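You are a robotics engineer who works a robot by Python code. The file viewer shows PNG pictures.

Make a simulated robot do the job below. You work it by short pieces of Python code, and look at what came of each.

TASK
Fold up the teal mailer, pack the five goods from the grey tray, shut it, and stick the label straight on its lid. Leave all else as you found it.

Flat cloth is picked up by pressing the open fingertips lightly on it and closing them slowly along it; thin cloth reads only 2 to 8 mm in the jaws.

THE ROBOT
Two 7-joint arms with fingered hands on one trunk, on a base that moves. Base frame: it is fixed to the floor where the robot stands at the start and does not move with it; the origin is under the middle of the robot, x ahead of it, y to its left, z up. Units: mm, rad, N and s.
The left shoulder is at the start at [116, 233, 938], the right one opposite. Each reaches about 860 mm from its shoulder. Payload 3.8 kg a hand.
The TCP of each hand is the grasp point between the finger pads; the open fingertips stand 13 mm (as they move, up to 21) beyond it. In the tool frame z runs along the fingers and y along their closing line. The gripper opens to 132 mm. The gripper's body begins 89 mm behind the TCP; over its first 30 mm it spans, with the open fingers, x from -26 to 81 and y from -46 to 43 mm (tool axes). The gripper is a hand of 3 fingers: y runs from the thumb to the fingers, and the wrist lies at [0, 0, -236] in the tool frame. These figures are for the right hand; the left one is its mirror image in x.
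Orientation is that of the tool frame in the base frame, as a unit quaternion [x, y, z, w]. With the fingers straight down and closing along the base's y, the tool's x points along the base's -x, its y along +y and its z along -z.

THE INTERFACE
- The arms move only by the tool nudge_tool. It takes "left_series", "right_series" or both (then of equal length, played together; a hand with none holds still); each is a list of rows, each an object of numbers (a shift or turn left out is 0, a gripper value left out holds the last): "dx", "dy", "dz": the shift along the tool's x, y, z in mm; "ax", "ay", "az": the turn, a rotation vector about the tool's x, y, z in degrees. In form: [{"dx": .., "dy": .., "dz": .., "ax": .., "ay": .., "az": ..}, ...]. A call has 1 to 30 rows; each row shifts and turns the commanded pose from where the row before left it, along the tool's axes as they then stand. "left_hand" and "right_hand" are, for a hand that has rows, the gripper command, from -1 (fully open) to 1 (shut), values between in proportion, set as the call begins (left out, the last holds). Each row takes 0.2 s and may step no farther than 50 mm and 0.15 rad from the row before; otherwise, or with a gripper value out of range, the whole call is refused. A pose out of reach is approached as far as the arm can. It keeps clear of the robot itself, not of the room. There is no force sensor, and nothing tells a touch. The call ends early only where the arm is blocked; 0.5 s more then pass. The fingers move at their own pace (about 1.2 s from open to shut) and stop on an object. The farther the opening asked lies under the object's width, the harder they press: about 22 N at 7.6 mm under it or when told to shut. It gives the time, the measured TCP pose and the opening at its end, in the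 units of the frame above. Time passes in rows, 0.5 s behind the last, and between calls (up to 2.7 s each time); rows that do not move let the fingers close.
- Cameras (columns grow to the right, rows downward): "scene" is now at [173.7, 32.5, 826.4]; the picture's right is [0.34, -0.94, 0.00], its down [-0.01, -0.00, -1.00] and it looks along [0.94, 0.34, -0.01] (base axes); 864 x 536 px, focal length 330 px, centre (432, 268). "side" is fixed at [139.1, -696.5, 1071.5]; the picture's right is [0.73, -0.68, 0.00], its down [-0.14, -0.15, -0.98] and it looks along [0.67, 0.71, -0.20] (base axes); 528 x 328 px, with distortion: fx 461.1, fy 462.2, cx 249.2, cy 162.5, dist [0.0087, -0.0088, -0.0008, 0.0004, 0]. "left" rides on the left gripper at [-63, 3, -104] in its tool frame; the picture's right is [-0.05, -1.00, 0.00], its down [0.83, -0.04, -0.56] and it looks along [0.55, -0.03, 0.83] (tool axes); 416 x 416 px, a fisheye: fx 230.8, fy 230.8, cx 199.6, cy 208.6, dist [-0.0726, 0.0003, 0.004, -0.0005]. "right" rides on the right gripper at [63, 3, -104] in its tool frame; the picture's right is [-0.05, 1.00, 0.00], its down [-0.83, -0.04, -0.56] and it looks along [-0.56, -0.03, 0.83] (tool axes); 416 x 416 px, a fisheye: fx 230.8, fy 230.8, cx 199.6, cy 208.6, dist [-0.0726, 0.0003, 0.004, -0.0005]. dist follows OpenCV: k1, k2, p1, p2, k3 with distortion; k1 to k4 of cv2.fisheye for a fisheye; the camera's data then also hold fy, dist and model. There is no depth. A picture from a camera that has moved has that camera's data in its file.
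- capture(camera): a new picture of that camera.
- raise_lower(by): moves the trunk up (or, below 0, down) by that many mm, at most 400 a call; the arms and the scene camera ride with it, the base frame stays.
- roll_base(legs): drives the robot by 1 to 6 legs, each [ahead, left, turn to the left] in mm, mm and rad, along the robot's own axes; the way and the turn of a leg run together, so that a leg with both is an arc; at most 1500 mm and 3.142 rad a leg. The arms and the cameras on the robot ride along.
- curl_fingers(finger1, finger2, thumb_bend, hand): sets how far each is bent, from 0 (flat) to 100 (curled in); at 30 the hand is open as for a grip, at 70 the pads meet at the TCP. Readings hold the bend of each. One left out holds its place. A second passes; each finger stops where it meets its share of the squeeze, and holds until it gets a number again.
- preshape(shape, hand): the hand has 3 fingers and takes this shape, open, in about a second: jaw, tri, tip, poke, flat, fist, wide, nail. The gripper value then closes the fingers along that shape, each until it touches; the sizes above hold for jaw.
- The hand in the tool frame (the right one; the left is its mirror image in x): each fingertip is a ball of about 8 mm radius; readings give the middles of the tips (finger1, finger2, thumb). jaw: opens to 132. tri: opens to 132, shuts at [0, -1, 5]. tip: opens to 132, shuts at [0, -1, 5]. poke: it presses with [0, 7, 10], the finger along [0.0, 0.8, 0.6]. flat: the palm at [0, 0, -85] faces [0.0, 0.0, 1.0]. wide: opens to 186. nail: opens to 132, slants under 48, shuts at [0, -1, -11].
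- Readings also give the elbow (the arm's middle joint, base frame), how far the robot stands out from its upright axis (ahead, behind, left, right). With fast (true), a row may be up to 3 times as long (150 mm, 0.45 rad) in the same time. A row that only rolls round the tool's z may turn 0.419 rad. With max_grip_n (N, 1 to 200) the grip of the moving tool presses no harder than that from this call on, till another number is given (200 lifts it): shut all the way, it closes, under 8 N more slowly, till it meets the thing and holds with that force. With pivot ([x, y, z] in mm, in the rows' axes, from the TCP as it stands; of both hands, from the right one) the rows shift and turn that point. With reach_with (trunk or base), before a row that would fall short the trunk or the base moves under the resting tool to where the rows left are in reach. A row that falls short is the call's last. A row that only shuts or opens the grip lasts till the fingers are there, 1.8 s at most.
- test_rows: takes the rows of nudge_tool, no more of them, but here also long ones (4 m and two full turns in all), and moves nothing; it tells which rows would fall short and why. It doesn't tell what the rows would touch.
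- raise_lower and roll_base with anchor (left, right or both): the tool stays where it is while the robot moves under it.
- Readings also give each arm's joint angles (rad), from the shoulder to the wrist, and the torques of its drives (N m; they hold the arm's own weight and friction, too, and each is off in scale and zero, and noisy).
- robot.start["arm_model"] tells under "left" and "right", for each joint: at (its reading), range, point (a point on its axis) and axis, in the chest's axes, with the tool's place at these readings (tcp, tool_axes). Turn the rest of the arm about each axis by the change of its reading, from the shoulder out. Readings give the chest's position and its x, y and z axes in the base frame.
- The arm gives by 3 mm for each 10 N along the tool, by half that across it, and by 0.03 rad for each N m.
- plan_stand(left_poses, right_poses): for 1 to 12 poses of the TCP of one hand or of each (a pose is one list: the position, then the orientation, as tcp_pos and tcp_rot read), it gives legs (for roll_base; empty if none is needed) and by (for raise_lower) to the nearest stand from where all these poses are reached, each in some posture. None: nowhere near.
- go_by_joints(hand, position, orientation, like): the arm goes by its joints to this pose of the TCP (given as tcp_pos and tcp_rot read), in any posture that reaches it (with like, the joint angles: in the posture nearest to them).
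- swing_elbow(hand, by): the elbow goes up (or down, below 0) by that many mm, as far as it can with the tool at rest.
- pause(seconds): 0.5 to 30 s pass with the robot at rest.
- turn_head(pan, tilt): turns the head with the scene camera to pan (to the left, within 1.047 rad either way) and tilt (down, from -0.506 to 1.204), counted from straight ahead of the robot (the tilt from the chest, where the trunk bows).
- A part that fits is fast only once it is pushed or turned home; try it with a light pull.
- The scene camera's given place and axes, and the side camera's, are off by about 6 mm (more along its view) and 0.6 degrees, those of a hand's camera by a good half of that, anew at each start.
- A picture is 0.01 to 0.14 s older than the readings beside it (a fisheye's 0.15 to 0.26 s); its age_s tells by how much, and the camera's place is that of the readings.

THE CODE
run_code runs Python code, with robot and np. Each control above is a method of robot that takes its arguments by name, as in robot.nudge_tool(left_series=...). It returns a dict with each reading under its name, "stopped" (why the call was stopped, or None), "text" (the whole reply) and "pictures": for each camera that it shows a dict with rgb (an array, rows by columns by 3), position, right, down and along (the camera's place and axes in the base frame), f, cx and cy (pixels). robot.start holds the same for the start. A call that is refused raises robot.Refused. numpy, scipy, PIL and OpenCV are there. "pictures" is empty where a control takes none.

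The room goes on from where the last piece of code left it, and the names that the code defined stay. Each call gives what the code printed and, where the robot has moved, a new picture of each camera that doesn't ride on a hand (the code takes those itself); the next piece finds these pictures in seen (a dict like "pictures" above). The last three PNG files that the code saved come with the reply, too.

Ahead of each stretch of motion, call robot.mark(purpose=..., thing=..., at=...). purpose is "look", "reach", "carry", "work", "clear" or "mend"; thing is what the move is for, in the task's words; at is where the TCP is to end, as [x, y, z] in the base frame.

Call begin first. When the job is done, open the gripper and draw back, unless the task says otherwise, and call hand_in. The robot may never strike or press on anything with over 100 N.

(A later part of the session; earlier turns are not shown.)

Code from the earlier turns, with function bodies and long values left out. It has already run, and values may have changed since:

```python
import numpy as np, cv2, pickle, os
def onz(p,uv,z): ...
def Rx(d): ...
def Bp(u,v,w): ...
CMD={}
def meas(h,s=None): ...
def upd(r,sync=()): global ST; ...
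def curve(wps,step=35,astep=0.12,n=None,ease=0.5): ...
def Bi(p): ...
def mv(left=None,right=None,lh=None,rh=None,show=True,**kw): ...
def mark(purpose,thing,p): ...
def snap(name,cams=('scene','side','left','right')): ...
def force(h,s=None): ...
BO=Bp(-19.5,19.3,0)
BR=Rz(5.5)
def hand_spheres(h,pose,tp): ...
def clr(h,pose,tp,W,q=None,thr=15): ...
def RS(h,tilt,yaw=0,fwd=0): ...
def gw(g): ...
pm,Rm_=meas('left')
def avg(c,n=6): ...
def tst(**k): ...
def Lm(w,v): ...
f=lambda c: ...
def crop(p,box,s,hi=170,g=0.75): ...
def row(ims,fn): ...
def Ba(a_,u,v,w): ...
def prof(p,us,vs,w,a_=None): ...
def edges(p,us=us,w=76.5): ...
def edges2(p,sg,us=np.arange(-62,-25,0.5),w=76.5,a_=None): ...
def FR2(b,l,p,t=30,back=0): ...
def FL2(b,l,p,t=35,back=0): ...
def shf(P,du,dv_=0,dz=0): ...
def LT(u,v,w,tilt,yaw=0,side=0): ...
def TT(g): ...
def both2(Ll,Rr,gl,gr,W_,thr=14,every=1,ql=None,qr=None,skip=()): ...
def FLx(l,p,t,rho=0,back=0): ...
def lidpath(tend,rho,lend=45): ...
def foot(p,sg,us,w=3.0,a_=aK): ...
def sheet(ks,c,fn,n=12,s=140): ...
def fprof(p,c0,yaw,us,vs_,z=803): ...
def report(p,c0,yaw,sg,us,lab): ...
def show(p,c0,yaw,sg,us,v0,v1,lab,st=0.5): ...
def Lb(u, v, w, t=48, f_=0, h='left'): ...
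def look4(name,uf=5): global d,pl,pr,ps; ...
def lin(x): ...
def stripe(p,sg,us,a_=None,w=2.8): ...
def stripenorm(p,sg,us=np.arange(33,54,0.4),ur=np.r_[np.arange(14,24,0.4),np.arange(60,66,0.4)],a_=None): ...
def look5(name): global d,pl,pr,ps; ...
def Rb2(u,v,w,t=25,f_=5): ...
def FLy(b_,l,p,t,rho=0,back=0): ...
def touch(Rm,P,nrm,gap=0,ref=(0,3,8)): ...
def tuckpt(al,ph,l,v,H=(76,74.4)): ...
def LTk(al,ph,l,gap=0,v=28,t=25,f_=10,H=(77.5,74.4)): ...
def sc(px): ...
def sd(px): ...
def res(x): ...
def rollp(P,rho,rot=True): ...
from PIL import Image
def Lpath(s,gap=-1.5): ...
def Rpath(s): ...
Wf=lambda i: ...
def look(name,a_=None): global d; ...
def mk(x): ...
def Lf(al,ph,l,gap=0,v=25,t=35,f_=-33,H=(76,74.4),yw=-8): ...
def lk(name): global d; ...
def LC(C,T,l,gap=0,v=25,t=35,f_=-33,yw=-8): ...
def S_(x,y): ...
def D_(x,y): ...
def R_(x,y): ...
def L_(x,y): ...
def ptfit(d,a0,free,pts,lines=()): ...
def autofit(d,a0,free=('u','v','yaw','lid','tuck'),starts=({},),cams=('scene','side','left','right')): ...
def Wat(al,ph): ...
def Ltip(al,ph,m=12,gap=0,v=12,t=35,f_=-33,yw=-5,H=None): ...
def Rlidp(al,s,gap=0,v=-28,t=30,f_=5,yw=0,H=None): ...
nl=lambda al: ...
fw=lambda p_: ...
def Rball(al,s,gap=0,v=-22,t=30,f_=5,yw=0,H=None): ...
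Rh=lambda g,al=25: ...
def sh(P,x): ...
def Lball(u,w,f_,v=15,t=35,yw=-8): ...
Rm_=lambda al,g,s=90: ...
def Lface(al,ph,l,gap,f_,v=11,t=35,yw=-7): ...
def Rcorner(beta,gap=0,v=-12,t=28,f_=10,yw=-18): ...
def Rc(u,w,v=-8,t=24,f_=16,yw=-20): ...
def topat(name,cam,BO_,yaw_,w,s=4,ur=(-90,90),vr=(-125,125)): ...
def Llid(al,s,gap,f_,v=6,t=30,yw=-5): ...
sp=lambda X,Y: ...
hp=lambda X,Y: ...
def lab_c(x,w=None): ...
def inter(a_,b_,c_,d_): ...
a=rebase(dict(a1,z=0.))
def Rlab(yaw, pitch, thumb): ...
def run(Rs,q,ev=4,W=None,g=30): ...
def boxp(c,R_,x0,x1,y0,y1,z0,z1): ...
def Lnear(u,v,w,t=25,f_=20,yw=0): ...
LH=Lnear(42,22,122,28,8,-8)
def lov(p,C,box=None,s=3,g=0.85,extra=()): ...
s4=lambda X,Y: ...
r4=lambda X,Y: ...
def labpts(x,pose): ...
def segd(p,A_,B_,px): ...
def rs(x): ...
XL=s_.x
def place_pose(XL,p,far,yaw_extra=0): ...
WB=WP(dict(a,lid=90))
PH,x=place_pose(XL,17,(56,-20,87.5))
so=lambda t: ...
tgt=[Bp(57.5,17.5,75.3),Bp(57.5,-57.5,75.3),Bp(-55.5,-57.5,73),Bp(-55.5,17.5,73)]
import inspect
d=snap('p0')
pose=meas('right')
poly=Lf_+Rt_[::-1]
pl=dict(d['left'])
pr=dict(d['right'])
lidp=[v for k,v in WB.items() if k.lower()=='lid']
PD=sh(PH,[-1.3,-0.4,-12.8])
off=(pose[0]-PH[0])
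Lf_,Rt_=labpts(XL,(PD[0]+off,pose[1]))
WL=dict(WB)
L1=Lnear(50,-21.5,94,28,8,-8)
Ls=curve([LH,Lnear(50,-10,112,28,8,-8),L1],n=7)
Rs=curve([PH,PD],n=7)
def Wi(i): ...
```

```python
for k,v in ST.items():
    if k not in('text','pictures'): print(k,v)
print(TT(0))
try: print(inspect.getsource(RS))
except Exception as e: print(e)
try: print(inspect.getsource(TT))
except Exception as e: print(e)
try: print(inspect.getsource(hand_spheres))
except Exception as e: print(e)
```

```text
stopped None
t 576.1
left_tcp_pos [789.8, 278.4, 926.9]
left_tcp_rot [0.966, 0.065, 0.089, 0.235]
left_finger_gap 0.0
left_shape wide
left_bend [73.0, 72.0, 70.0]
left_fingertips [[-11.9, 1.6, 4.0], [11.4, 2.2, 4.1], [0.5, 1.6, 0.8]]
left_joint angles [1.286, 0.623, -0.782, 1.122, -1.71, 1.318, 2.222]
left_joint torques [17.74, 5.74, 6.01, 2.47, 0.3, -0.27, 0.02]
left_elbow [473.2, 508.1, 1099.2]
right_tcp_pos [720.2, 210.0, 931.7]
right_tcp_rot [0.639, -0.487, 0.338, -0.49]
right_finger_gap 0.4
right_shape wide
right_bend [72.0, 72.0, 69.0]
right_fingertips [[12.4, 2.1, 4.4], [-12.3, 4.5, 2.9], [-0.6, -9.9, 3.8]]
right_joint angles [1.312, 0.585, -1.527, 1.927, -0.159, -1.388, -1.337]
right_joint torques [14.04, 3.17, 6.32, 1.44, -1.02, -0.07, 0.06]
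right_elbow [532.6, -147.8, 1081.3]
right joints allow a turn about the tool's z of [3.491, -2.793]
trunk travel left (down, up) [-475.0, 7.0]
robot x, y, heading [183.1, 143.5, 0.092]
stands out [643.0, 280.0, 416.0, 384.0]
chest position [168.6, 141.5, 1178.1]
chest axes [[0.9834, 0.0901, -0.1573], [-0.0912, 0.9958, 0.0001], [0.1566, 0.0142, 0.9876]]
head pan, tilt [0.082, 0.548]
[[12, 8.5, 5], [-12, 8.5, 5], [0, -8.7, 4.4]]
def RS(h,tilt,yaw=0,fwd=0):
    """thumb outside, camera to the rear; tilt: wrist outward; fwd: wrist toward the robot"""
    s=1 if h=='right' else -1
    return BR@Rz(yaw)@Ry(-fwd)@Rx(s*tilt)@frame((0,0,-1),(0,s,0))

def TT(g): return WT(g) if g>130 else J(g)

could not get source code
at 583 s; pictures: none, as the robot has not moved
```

```python
tl=[[-11.9,1.6,4.0],[11.4,2.2,4.1],[0.5,1.6,0.8]]
for tips in [tl,[[11.9,1.6,4.0],[-11.4,2.2,4.1],[-0.5,1.6,0.8]]]:
  for w in [94,90,83.5]:
    P=Lnear(50,-21.5,w,28,8,-8)
    S=hand_spheres('left',P,tips)
    B=np.array([Bi(s[:3]) for s in S]);lo=B[:,2]-S[:,3]
    print(w,f(clr('left',P,tips,WL,None,12)),[(int(i),B[i].round(1)) for i in (14,29,44)])
P=Lnear(50,-21.5,83.5,28,8,-8)
print([Bi(P[0]+P[1]@np.array(t)).round(1) for t in tl])
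print(BR.T@P[1])
```

```text
94 {'lid': (10.1, 'f1.14'), 'lab1': (11.9, 'f1.13'), 'lab2': (1.8, 'f1.14')} [(14, array([ 50.1, -21.7,  93.9])), (29, array([ 72.8, -25.5,  97.3])), (44, array([ 62.1, -21.9,  98.4]))]
90 {'b': (9.1, 'f2.14'), 'lid': (6.1, 'f1.14'), 'lab1': (11.3, 'f1.13'), 'lab2': (-1.6, 'f1.14')} [(14, array([ 50.1, -21.7,  89.9])), (29, array([ 72.8, -25.5,  93.3])), (44, array([ 62.1, -21.9,  94.4]))]
83.5 {'b': (2.6, 'f2.14'), 'lid': (-0.4, 'f1.14'), 'lab1': (10.1, 'f1.12'), 'lab2': (-7.0, 'f1.14')} [(14, array([ 50.1, -21.7,  83.4])), (29, array([ 72.8, -25.5,  86.8])), (44, array([ 62.1, -21.9,  87.9]))]
94 {'lid': (10.4, 'f2.14'), 'lab2': (2.2, 'f2.14')} [(14, array([ 73.4, -25. ,  97.2])), (29, array([ 50.5, -22.3,  94.1])), (44, array([ 61.1, -21.7,  98.3]))]
90 {'b': (8.9, 'f1.14'), 'lid': (6.4, 'f2.14'), 'lab1': (11.7, 'f2.13'), 'lab2': (-1.1, 'f2.14')} [(14, array([ 73.4, -25. ,  93.2])), (29, array([ 50.5, -22.3,  90.1])), (44, array([ 61.1, -21.7,  94.3]))]
83.5 {'b': (2.4, 'f1.14'), 'lid': (-0.1, 'f2.14'), 'lab1': (10.6, 'f2.12'), 'lab2': (-6.6, 'f2.14')} [(14, array([ 73.4, -25. ,  86.7])), (29, array([ 50.5, -22.3,  83.6])), (44, array([ 61.1, -21.7,  87.8]))]
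[array([ 50.1, -21.7,  83.4]), array([ 72.8, -25.5,  86.8]), array([ 62.1, -21.9,  87.9])]
[[ 0.98 -0.19  0.06]
 [-0.14 -0.87 -0.48]
 [ 0.14  0.46 -0.87]]
at 583 s; pictures: none, as the robot has not moved
```

```python
L1=Lnear(50,-21.5,95,28,8,-8)
Ls=curve([LH,Lnear(50,-10,113,28,8,-8),L1],n=7) 
Rs=curve([PH,PD],n=7)
print(tst(left=Ls,right=Rs))
mark('carry','label',PD[0])
r=mv(Ls,Rs)
d=snap('p1');pose=meas('right')
Lf_,Rt_=labpts(XL,pose);poly=Lf_+Rt_[::-1]
print([Bi(p).round(1) for p in poly])
pm=meas('left');print(Bi(pm[0]+pm[1]@np.array(ST['left_fingertips'][0])))
Image.fromarray(lov(d['left'],poly,None,3,0.85,[(tgt,(0,255,0))])).save('a.png')
Image.fromarray(lov(d['right'],poly,None,3,0.85,[(tgt,(0,255,0))])).save('b.png')
Image.fromarray(lov(d['side'],None,(130,80,330,220),6,0.85,[(tgt,(0,255,0))])).save('c.png')
```

```text
every row is in reach
t 586.5 stopped: None chest [168.7, 141.6, 1178.1]
left box [ 61.5 -20.   99.5] err [-0.4  0.   0.2] fkerr [0.3 0.7 0.2] rot [-0.1 -0.1  0. ] F [ 0.   0.1 -0.4] gap 0.0 wide [73.0, 72.0, 70.0]
Traceback (most recent call last):
  File "code380", line 6, in <module>
    r=mv(Ls,Rs)
  File "code22", line 6, in rep
    print('   tips',[Bi(x).round(1).tolist() for x in tips(h)],'tool',ST[h+'_fingertips'],'q',ST[h+'_joint angles'])
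                                                      ~~~~^^^
TypeError: 'list' object is not callable
at 587 s; pictures: scene, side
```

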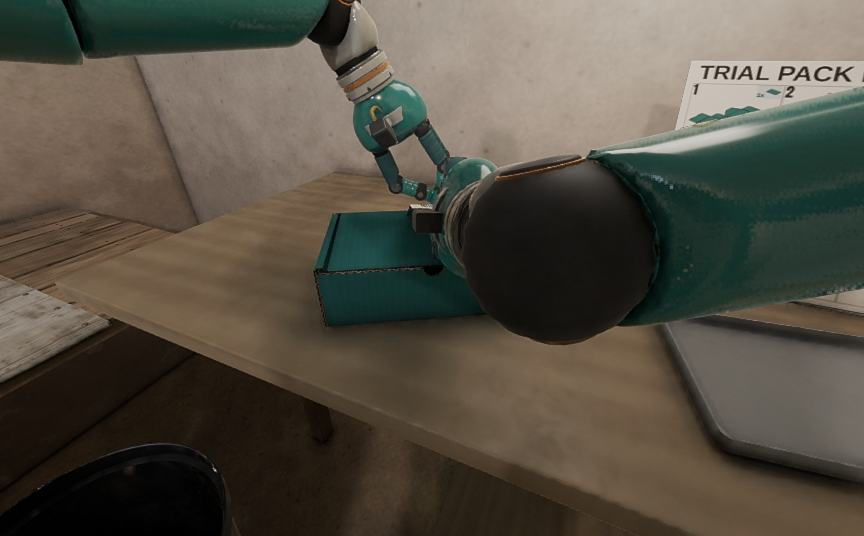

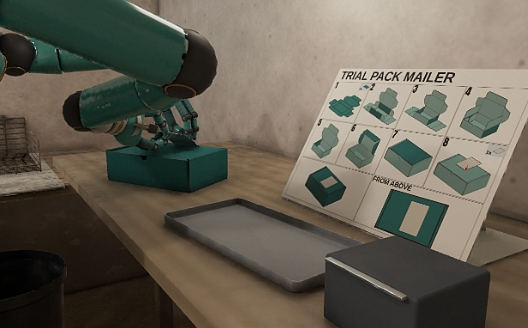

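```python
def tips(h):
    p_,R_=meas(h);return [p_+R_@np.array(t) for t in ST[h+'_fingertips']]
print(Bi(CMD['left'][0]),Bi(CMD['right'][0]),ST['t'])
d=snap('p1');pose=meas('right');print(Bi(pose[0]),force('right'))
Lf_,Rt_=labpts(XL,pose);poly=Lf_+Rt_[::-1]
print([Bi(p).round(1) for p in poly])
print([Bi(x).round(1) for x in tips('left')])
Image.fromarray(lov(d['left'],poly,None,3,0.85,[(tgt,(0,255,0))])).save('a.png')
Image.fromarray(lov(d['right'],poly,None,3,0.85,[(tgt,(0,255,0))])).save('b.png')
Image.fromarray(lov(d['side'],None,(100,80,250,190),8,0.85,[(tgt,(0,255,0))])).save('c.png')
```

```text
[ 61.83 -20.02  99.3 ] [-37.75 -19.85 118.1 ] 586.5
[-36.06 -19.74 120.  ] [-1.3  0.2 -2.6]
[array([-44.8,  17.2, 123.7]), array([ -2.8,  17.2, 113.5]), array([27.4, 17.1, 96. ]), array([56.5, 17. , 76.8]), array([ 56.5, -58. ,  76.9]), array([ 27.3, -57.9,  96.1]), array([ -2.9, -57.8, 113.6]), array([-44.8, -57.8, 123.9])]
[array([ 49.7, -21.7,  95.1]), array([ 72.5, -25.4,  98.6]), array([ 61.7, -21.8,  99.6])]
at 589 s; pictures: a.png, b.png, c.png
```

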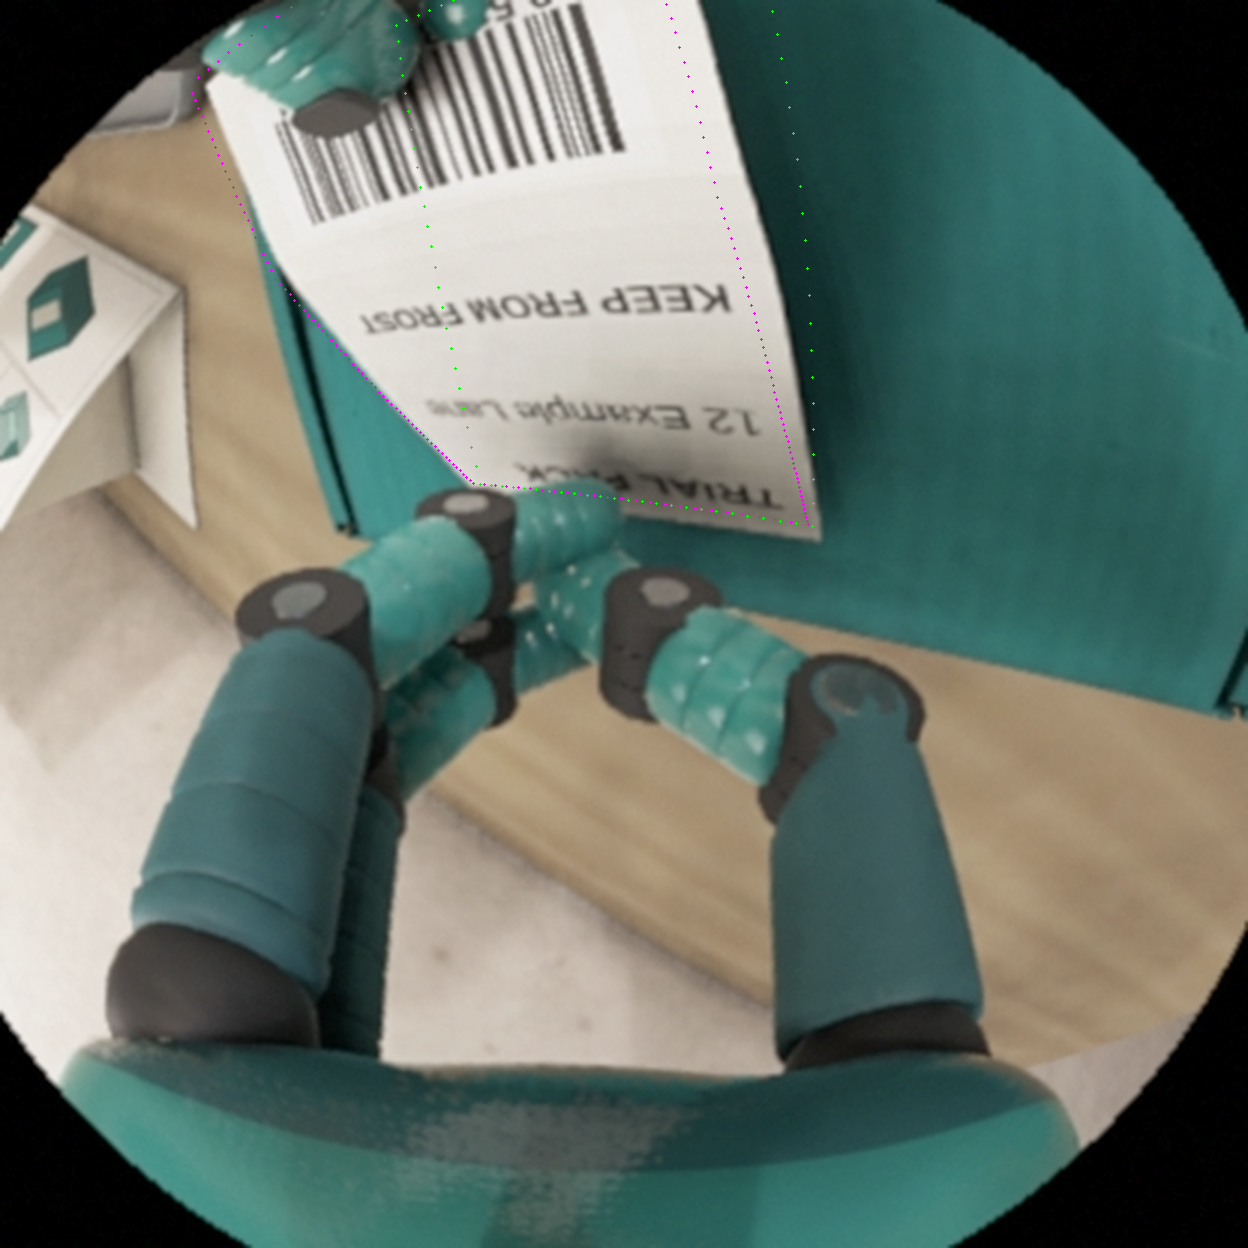

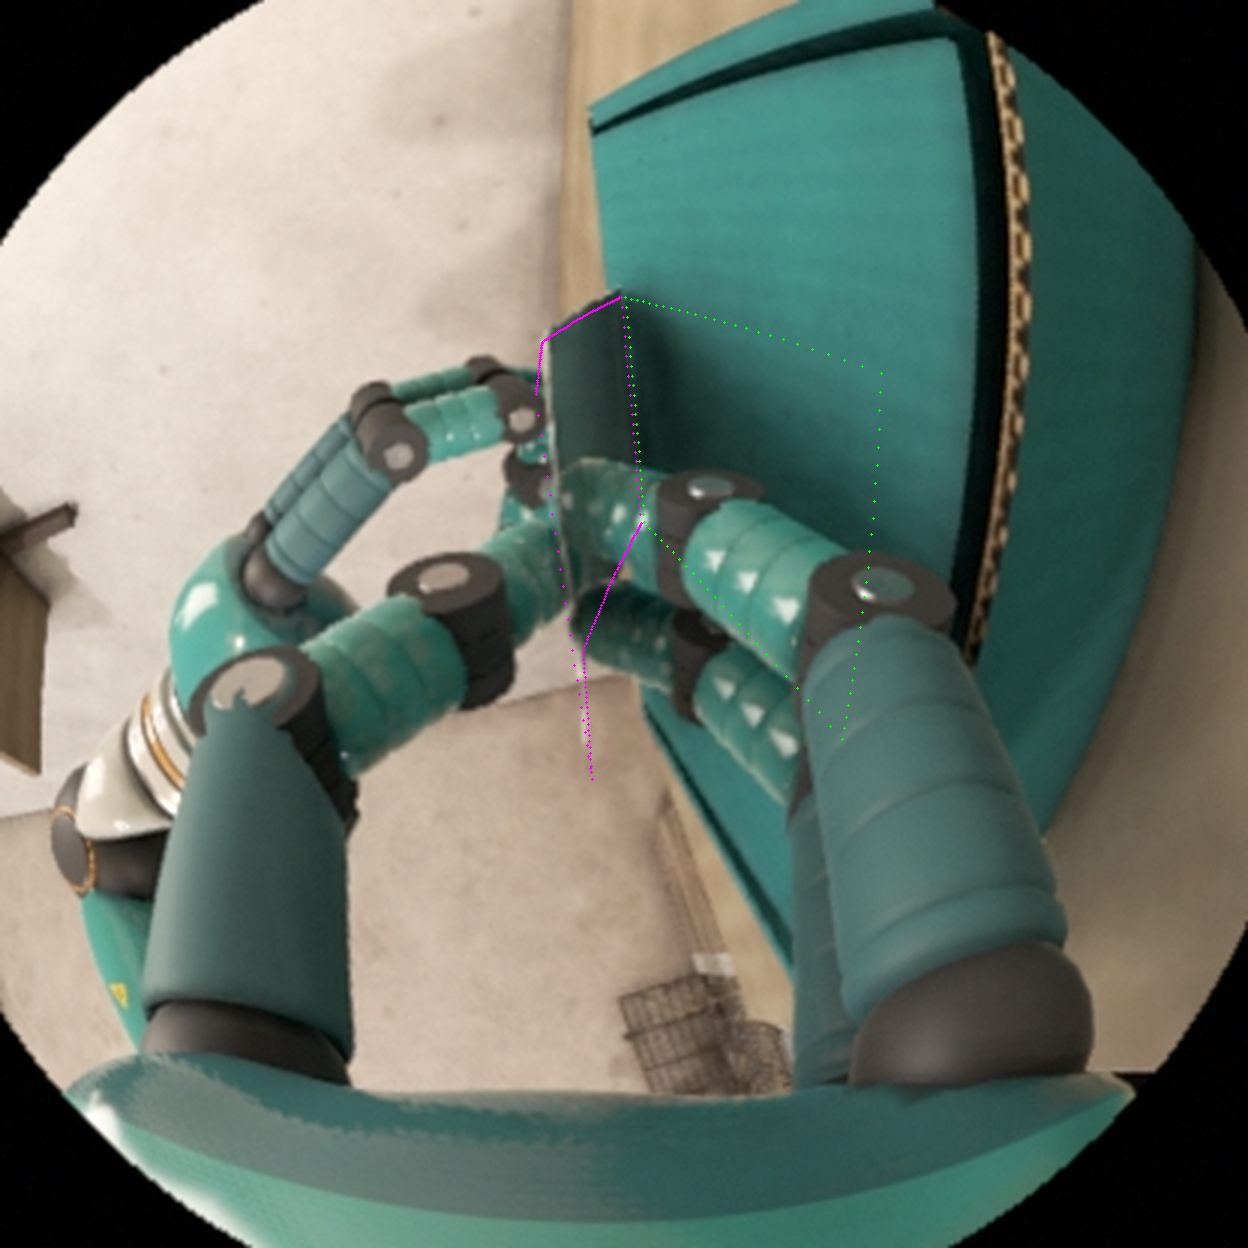

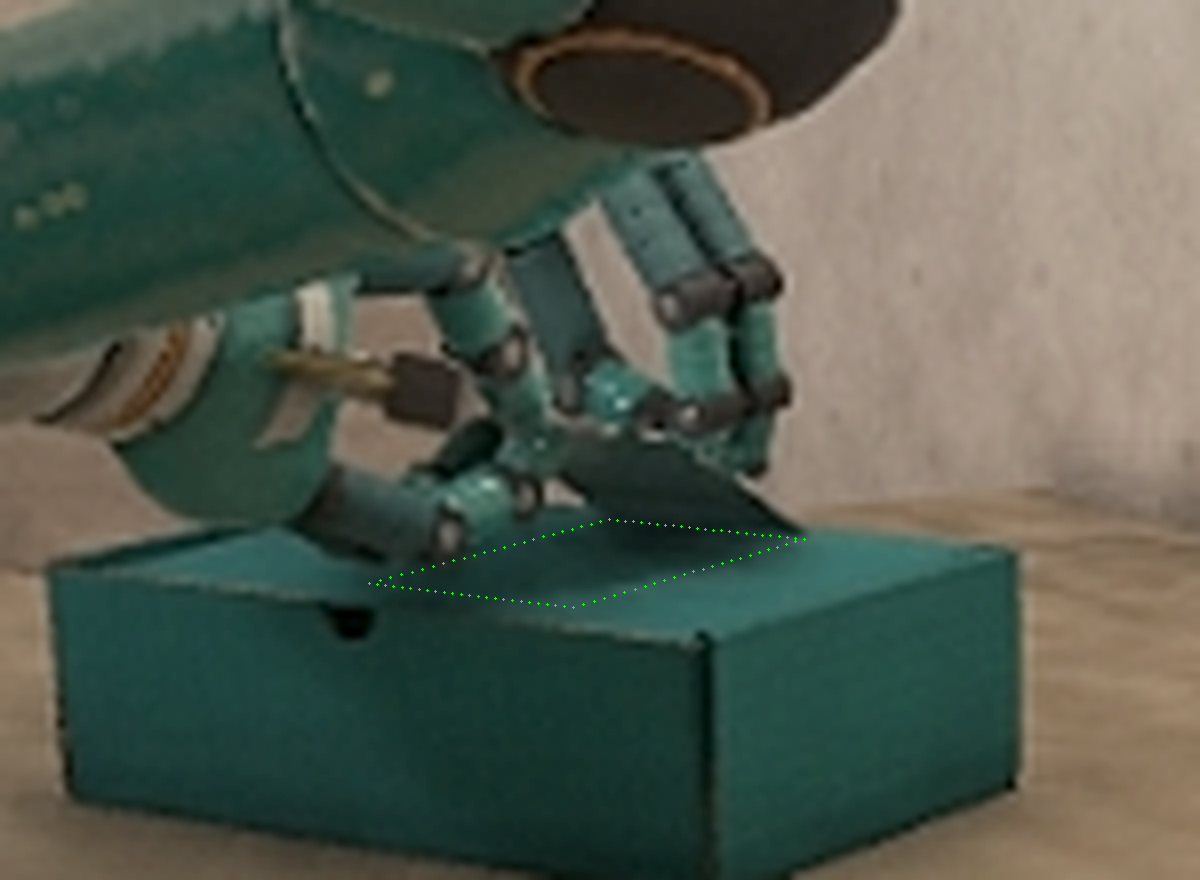

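```python
from scipy.ndimage import map_coordinates,gaussian_filter
def edge(p,A_,B_,n=15,r=4,ch=0,sign=0):
    im=gaussian_filter(p['rgb'][...,ch].astype(float),0.5);A_=np.array(A_,float);B_=np.array(B_,float);t=(B_-A_)/np.linalg.norm(B_-A_);nn=np.array([-t[1],t[0]]);out=[]
    for s in np.linspace(0,1,n):
        c=A_+(B_-A_)*s;k=np.arange(-r,r+.01,0.1);X=c[None]+k[:,None]*nn
        pr_=map_coordinates(im,[X[:,1],X[:,0]],order=3);g=np.gradient(pr_);g=np.abs(g) if sign==0 else g*sign
        out.append(X[g.argmax()])
    return np.array(out)
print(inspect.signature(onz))
pl=dict(d['left']);x_=avg('left',8);pl['rgb']=x_ if isinstance(x_,np.ndarray) else x_['rgb']
def bpw(p,E,w): return np.array([Bi(onz(p,e[0],e[1],BO[2]+w)) for e in E])
def px3(x,y): return (x/3-0.5,y/3-0.5)
E1=edge(pl,px3(640,520),px3(810,539),15,3)
E2=edge(pl,px3(750,613),px3(1200,711),20,3)
for E,w in((E1,76),(E2,76)):
    try: Q=bpw(pl,E,w)
    except Exception as e:
        Q=np.array([Bi(onz(pl,e_,BO[2]+w)) for e_ in E])
    c=np.polyfit(Q[:,1],Q[:,0],1);print(Q[[0,-1]].round(1),'ang',np.degrees(np.arctan(-c[0])).round(2),'res',np.std(Q[:,0]-np.polyval(c,Q[:,1])).round(2))
for nm,q in(('label FL',px3(821,541)),('lid BL',px3(1218,715)),('lid BR',px3(356,535))):
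    try: print(nm,Bi(onz(pl,q[0],q[1],BO[2]+76)))
    except Exception: print(nm,Bi(onz(pl,q,BO[2]+76)))
```

```text
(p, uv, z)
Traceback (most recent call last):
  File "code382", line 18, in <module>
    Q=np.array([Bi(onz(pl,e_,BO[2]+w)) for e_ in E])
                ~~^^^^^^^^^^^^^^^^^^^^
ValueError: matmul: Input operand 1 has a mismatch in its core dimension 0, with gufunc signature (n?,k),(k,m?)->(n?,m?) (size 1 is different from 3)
at 592 s; pictures: none, as the robot has not moved
```

```python
def bpw(p,E,w): return np.array([Bi(np.ravel(onz(p,e,BO[2]+w))) for e in np.atleast_2d(E)])
for E,w in((E1,76),(E2,76)):
    Q=bpw(pl,E,w)
    c=np.polyfit(Q[:,1],Q[:,0],1);print(Q[[0,-1]].round(1),'ang',np.degrees(np.arctan(-c[0])).round(2),'res',np.std(Q[:,0]-np.polyval(c,Q[:,1])).round(2))
for nm,q in(('label FL',px3(821,541)),('lid BL',px3(1218,715)),('lid BR',px3(356,535))):
    print(nm,bpw(pl,q,76))
```

```text
[[ 60.8 -17.4  76. ]
 [ 59.9  17.2  76. ]] ang 1.17 res 0.12
[[ 79.1   5.3  76. ]
 [ 80.2 109.   76. ]] ang -0.49 res 0.09
label FL [[59.89 19.33 76.  ]]
lid BL [[ 79.54 114.34  76.  ]]
lid BR [[  76.85 -109.13   76.  ]]
at 592 s; pictures: none, as the robot has not moved
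```

```python
def rays(p,E):
    Q=np.array([np.ravel(onz(p,e,BO[2]+0)) for e in np.atleast_2d(E)])-np.array(p['position']);Q=Q/np.linalg.norm(Q,axis=1)[:,None];return Q@BR
def plane(p,E):
    Q=rays(p,E);U,S_,V=np.linalg.svd(Q);return V[2],np.degrees(np.std(Q@V[2]))
Image.fromarray(lov(pl,None,(70,0,290,190),6,1.0)).save('a.png')
print(Bi(np.array(pl['position'])))
```

```text
[ -4.66  40.79 182.69]
at 592 s; pictures: a.png
```

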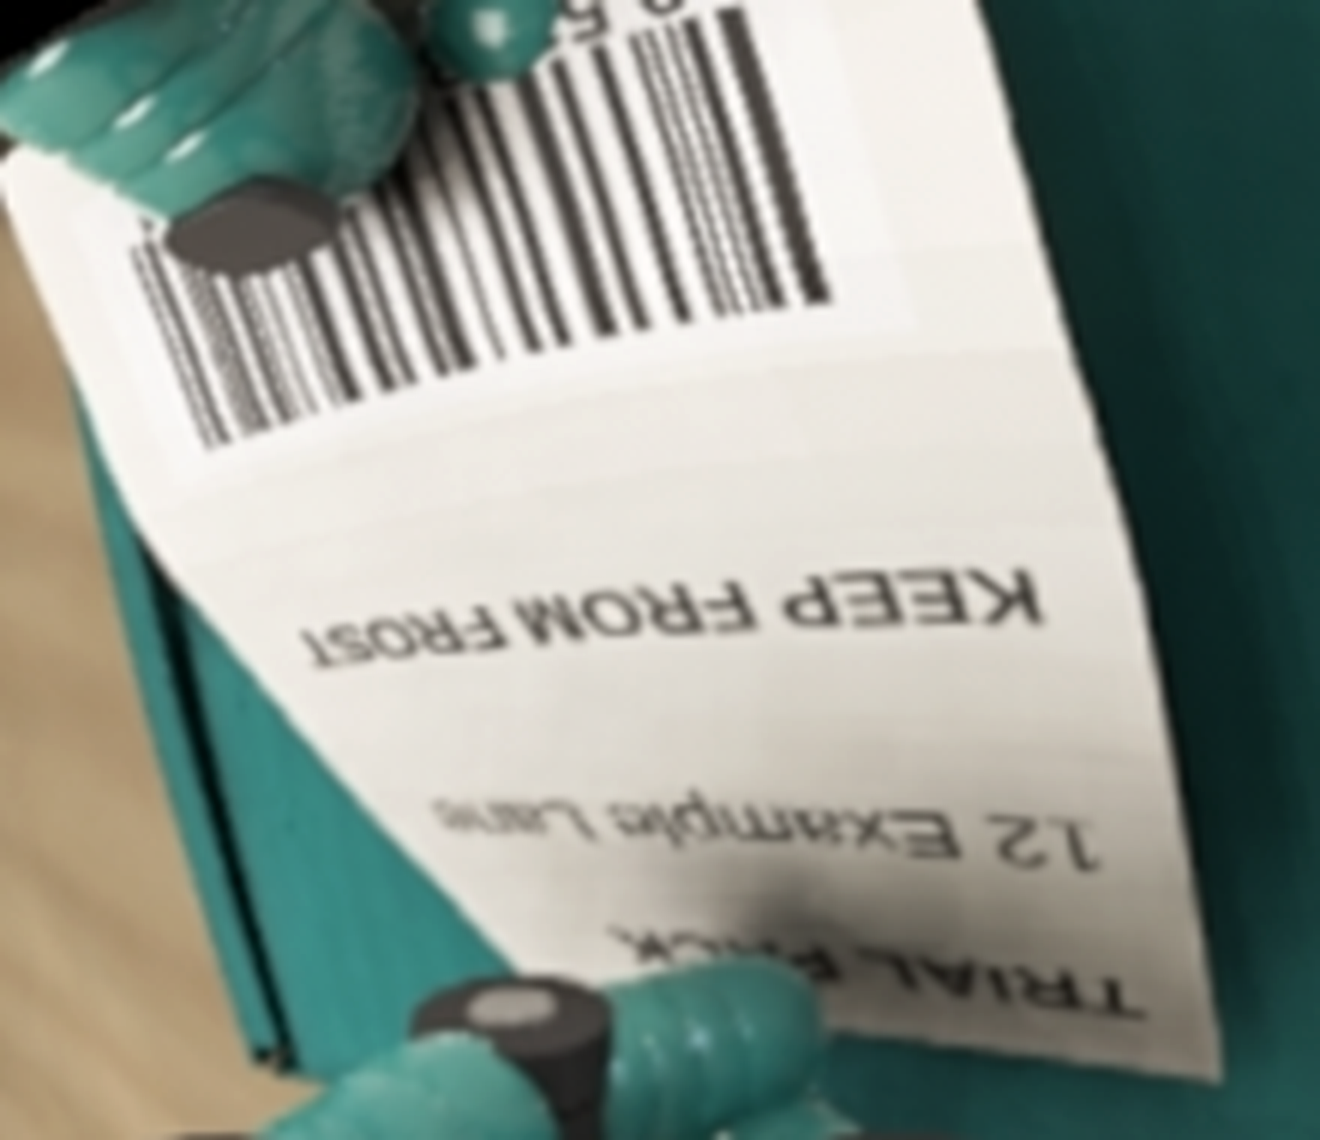

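```python
px6=lambda x,y:(x/6-0.5+70,y/6-0.5)
E3=np.array([px6(*q) for q in [(213,448),(255,433),(350,402),(395,389),(460,370),(533,352),(563,346),(606,335),(640,329),(682,321),(775,306),(818,303)]])
E4=np.array([px6(*q) for q in [(320,667),(490,647),(580,640),(735,628),(880,623),(940,622),(1040,622)]])
n1,e1=plane(pl,E1);n3,e3=plane(pl,E3);n4,e4=plane(pl,E4);n2,e2=plane(pl,E2)
print(n1,e1,n3,e3,n4,e4,n2,e2)
for N in ([n1,n3],[n1,n3,n4]):
    v_=np.linalg.svd(np.array(N))[2][-1];v_*=np.sign(v_[1]);print('yaw',np.degrees(np.arctan2(-v_[0],v_[1])).round(2),'roll',np.degrees(np.arcsin(v_[2])).round(2))
# left edge plane
E5=edge(pl,px6(985,20),px6(1215,1040),25,5);Q=rays(pl,E5)
# lid right edge direction
E6=edge(pl,px6(165,590),px6(288,1030),15,2,ch=1);Q6=bpw(pl,E6,75);c=np.polyfit(Q6[:,0],Q6[:,1],1);print('lid right edge',np.degrees(np.arctan(c[0])),Q6[[0,-1]])
```

```text
[0.86 0.02 0.52] 0.0458323074228978 [-1.    0.01  0.06] 0.033956920234271194 [-0.98 -0.   -0.21] 0.07358199475020544 [ 0.78 -0.01  0.62] 0.028169930844997634
yaw -0.32 roll -2.48
yaw -0.32 roll -2.48
lid right edge -1.6785434538361388 [[   3.99 -104.66   75.  ]
 [  70.55 -107.79   75.  ]]
at 592 s; pictures: none, as the robot has not moved
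```

```python
c0=Bp(57,17.3,75.5);Rr_=BR@Rx(2.0)@BR.T
PD2=(c0+Rr_@(PD[0]-c0)+BR@np.array([0.3,0,-0.5]),Rr_@PD[1])
print(Bi(PD[0]),Bi(PD2[0]),f(clr('right',PD2,TT(0),WB,None,20)),f(clr('right',PD2,TT(14),WB,None,20)))
L2=Lnear(50,-21.5,90.8,28,8,-8)
Ls=curve([L1,L2],n=2);Rs=curve([PD,PD2],n=2)
mark('carry','label',PD2[0])
r=mv(Ls,Rs)
d=snap('p2');pose=meas('right')
Image.fromarray(lov(d['left'],None,None,3,0.85,[(tgt,(0,255,0))])).save('a.png')
Image.fromarray(lov(d['right'],None,None,3,0.85,[(tgt,(0,255,0))])).save('b.png')
Image.fromarray(lov(d['side'],None,(100,80,250,190),8,0.85,[(tgt,(0,255,0))])).save('c.png')
```

```text
[-37.75 -19.85 118.1 ] [-37.45 -21.31 116.27] {'f': (3.1, 'f1.4'), 'lid': (7.1, 'f1.4'), 'tuck': (7.1, 'f1.4')} {'f': (1.5, 'f1.6'), 'lid': (5.3, 'f1.6'), 'tuck': (5.3, 'f1.6')}
t 592.5 stopped: None chest [168.7, 141.6, 1178.1]
left box [ 63.4 -19.2  95.7] err [1.6 0.8 0.6] fkerr [-0.2 -0.3  0.1] rot [-0.1 -0.1  0. ] F [-0.1  0.5  0.2] gap 0.0 wide [73.0, 72.0, 70.0]
   tips [[51.7, -20.9, 91.3], [74.4, -24.7, 94.8], [63.6, -21.1, 95.8]] tool [[-11.9, 1.6, 4.0], [11.4, 2.2, 4.1], [0.5, 1.6, 0.8]] q [1.335, 0.471, -0.822, 0.906, -1.737, 1.246, 2.154]
right box [-36.8 -20.8 116.4] err [0.6 0.5 0.1] fkerr [ 0.4 -0.3  1.6] rot [-0.2  0.1 -0.1] F [-1.1 -0.1 -2.8] gap 0.4 wide [72.0, 72.0, 69.0]
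   tips [[-32.9, -31.8, 111.1], [-34.1, -9.0, 112.9], [-29.4, -22.1, 125.0]] tool [[11.4, 3.0, 5.1], [-11.5, 3.5, 3.8], [0.6, -10.5, 4.5]] q [1.276, 0.586, -1.532, 1.913, -0.199, -1.36, -1.295]
at 593 s; pictures: scene, side, a.png, b.png, c.png
```

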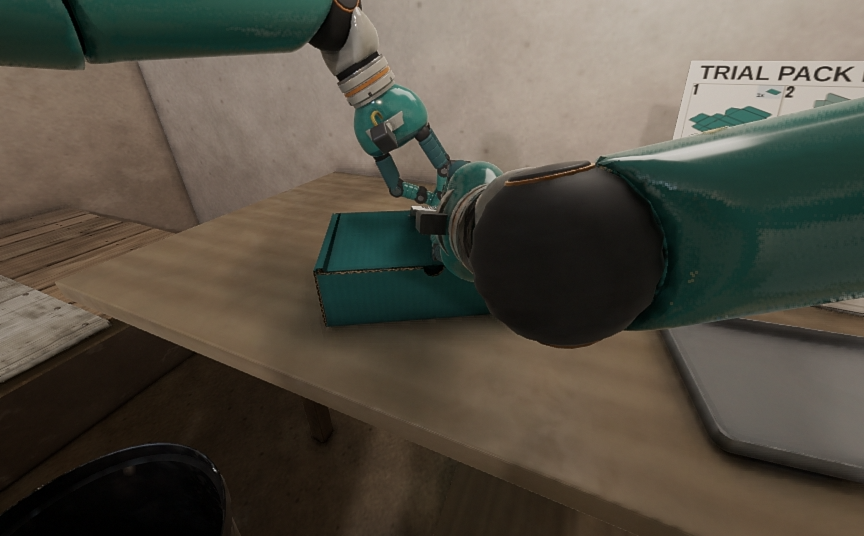

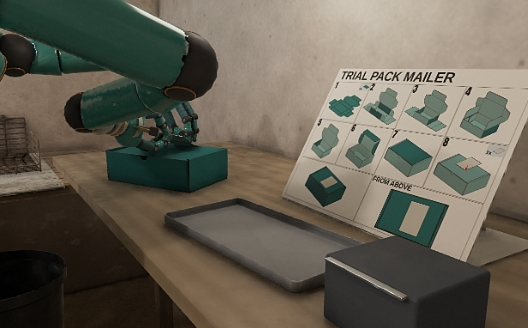

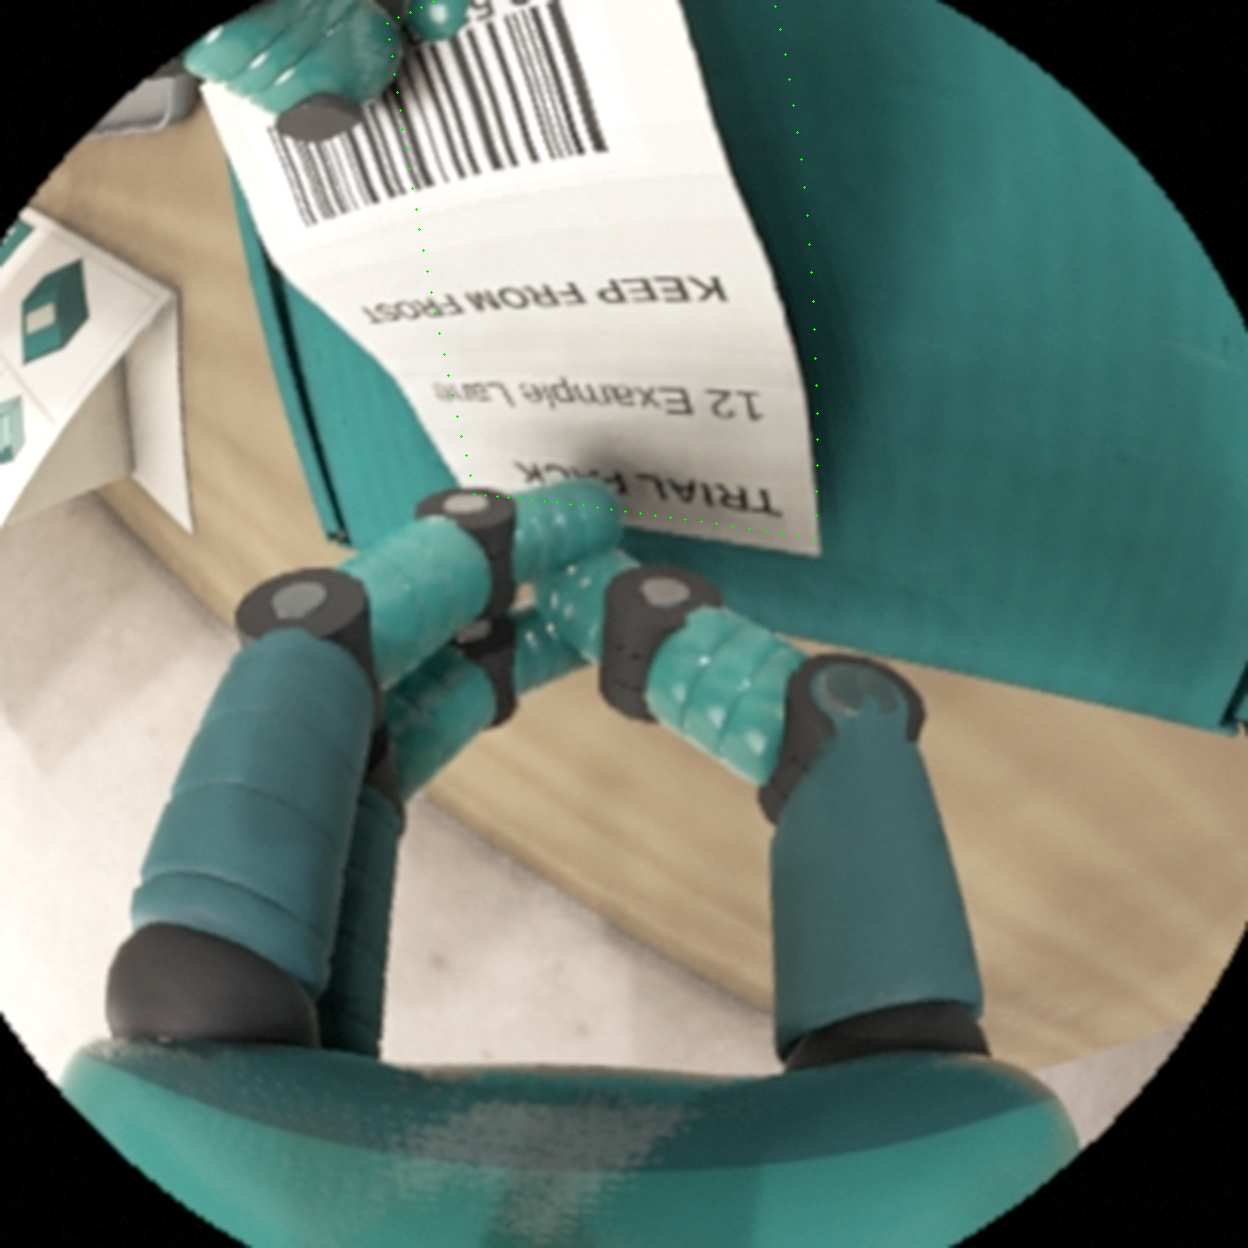

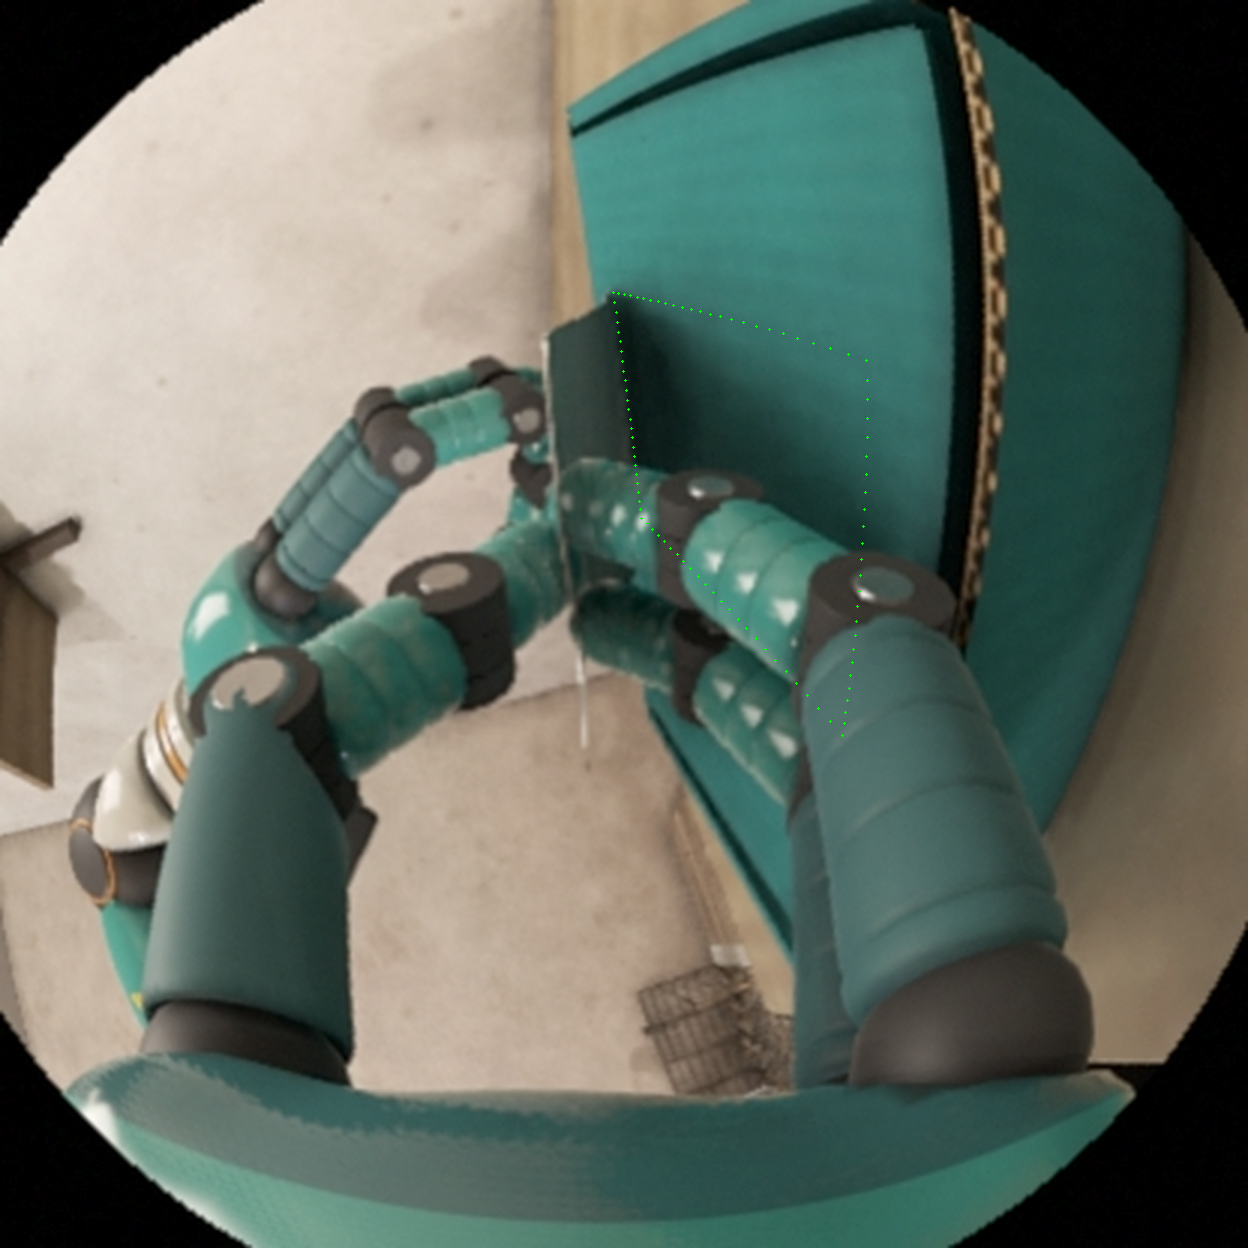

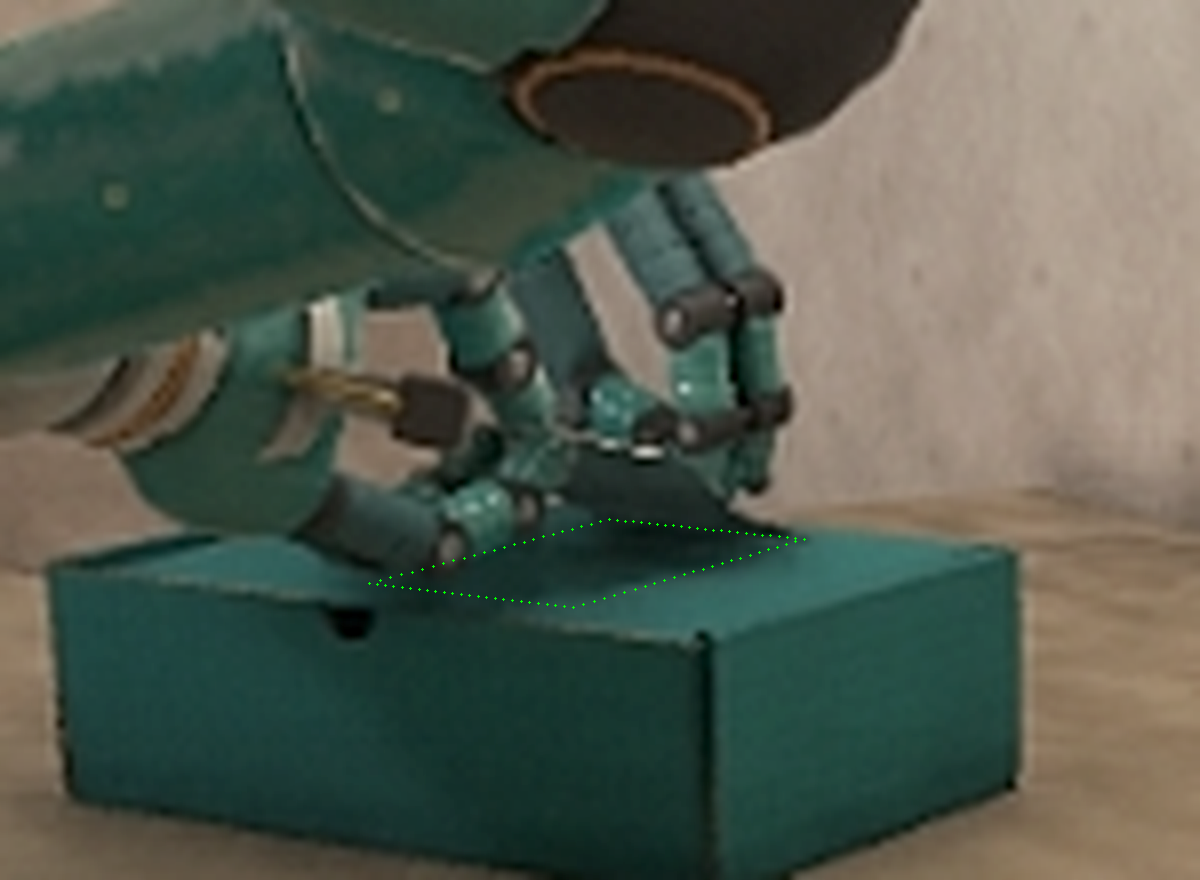

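```python
pl=dict(d['left'])
E1=edge(pl,px3(645,530),px3(810,553),15,3);E2=edge(pl,px3(800,638),px3(1210,729),20,3)
for E,w in((E1,76),(E2,76)):
    Q=bpw(pl,E,w);c=np.polyfit(Q[:,1],Q[:,0],1);print(Q[[0,-1]].round(1),'ang',np.degrees(np.arctan(-c[0])).round(2))
Ls=[Lnear(49.5,-21.5,w,28,8,-8) for w in (87,84.3,82,80.5,80)]
Rs=[sh(PD2,x) for x in ([0.3,0,0.8],[0.6,0,1.6],[1,0,2],[1,0,2],[1,0,2])]
print(f(clr('right',Rs[-1],TT(12),WB,None,20)))
mark('work','label',Ls[-1][0])
r=mv(Ls,Rs,None,gw(12))
d=snap('p3');pose=meas('right')
Image.fromarray(lov(d['left'],None,None,3,0.85,[(tgt,(0,255,0))])).save('a.png')
Image.fromarray(lov(d['right'],None,None,3,0.85,[(tgt,(0,255,0))])).save('b.png')
Image.fromarray(lov(d['side'],None,(100,80,250,190),8,0.85,[(tgt,(0,255,0))])).save('c.png')
```

```text
[[ 60.7 -15.9  76. ]
 [ 60.5  16.7  76. ]] ang 0.22
[[ 79.8  15.4  76. ]
 [ 80.7 109.9  76. ]] ang 0.07
{'f': (3.5, 'f1.6'), 'lid': (7.0, 'f1.6'), 'tuck': (7.0, 'f1.6')}
t 595.2 stopped: None chest [167.5, 142.1, 1178.7]
left box [ 61.5 -20.7  88.8] err [ 0.1 -0.7  4.5] fkerr [-1.2 -0.   5.3] rot [-0.3 -0.   0.1] F [-0.3  0.7  7. ] gap 0.0 wide [73.0, 73.0, 71.0]
   tips [[49.7, -22.4, 84.4], [72.5, -26.1, 87.9], [61.7, -22.6, 88.9]] tool [[-11.9, 1.6, 4.0], [11.4, 2.2, 4.1], [0.5, 1.6, 0.8]] q [1.325, 0.466, -0.822, 0.899, -1.735, 1.234, 2.143]
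right box [-34.7 -20.6 118.4] err [1.8 0.7 0.1] fkerr [0.7 1.1 1.6] rot [-0.   0.1 -0. ] F [-2.4 -0.1 -2.4] gap 12.6 wide [66.0, 66.0, 66.0]
   tips [[-33.4, -31.0, 102.5], [-33.3, -7.5, 103.0], [-26.8, -21.8, 130.7]] tool [[11.7, 13.9, 5.7], [-11.8, 15.3, 6.0], [0.1, -14.1, 3.9]] q [1.281, 0.585, -1.529, 1.908, -0.19, -1.354, -1.3]
at 596 s; pictures: scene, side, a.png, b.png, c.png
```

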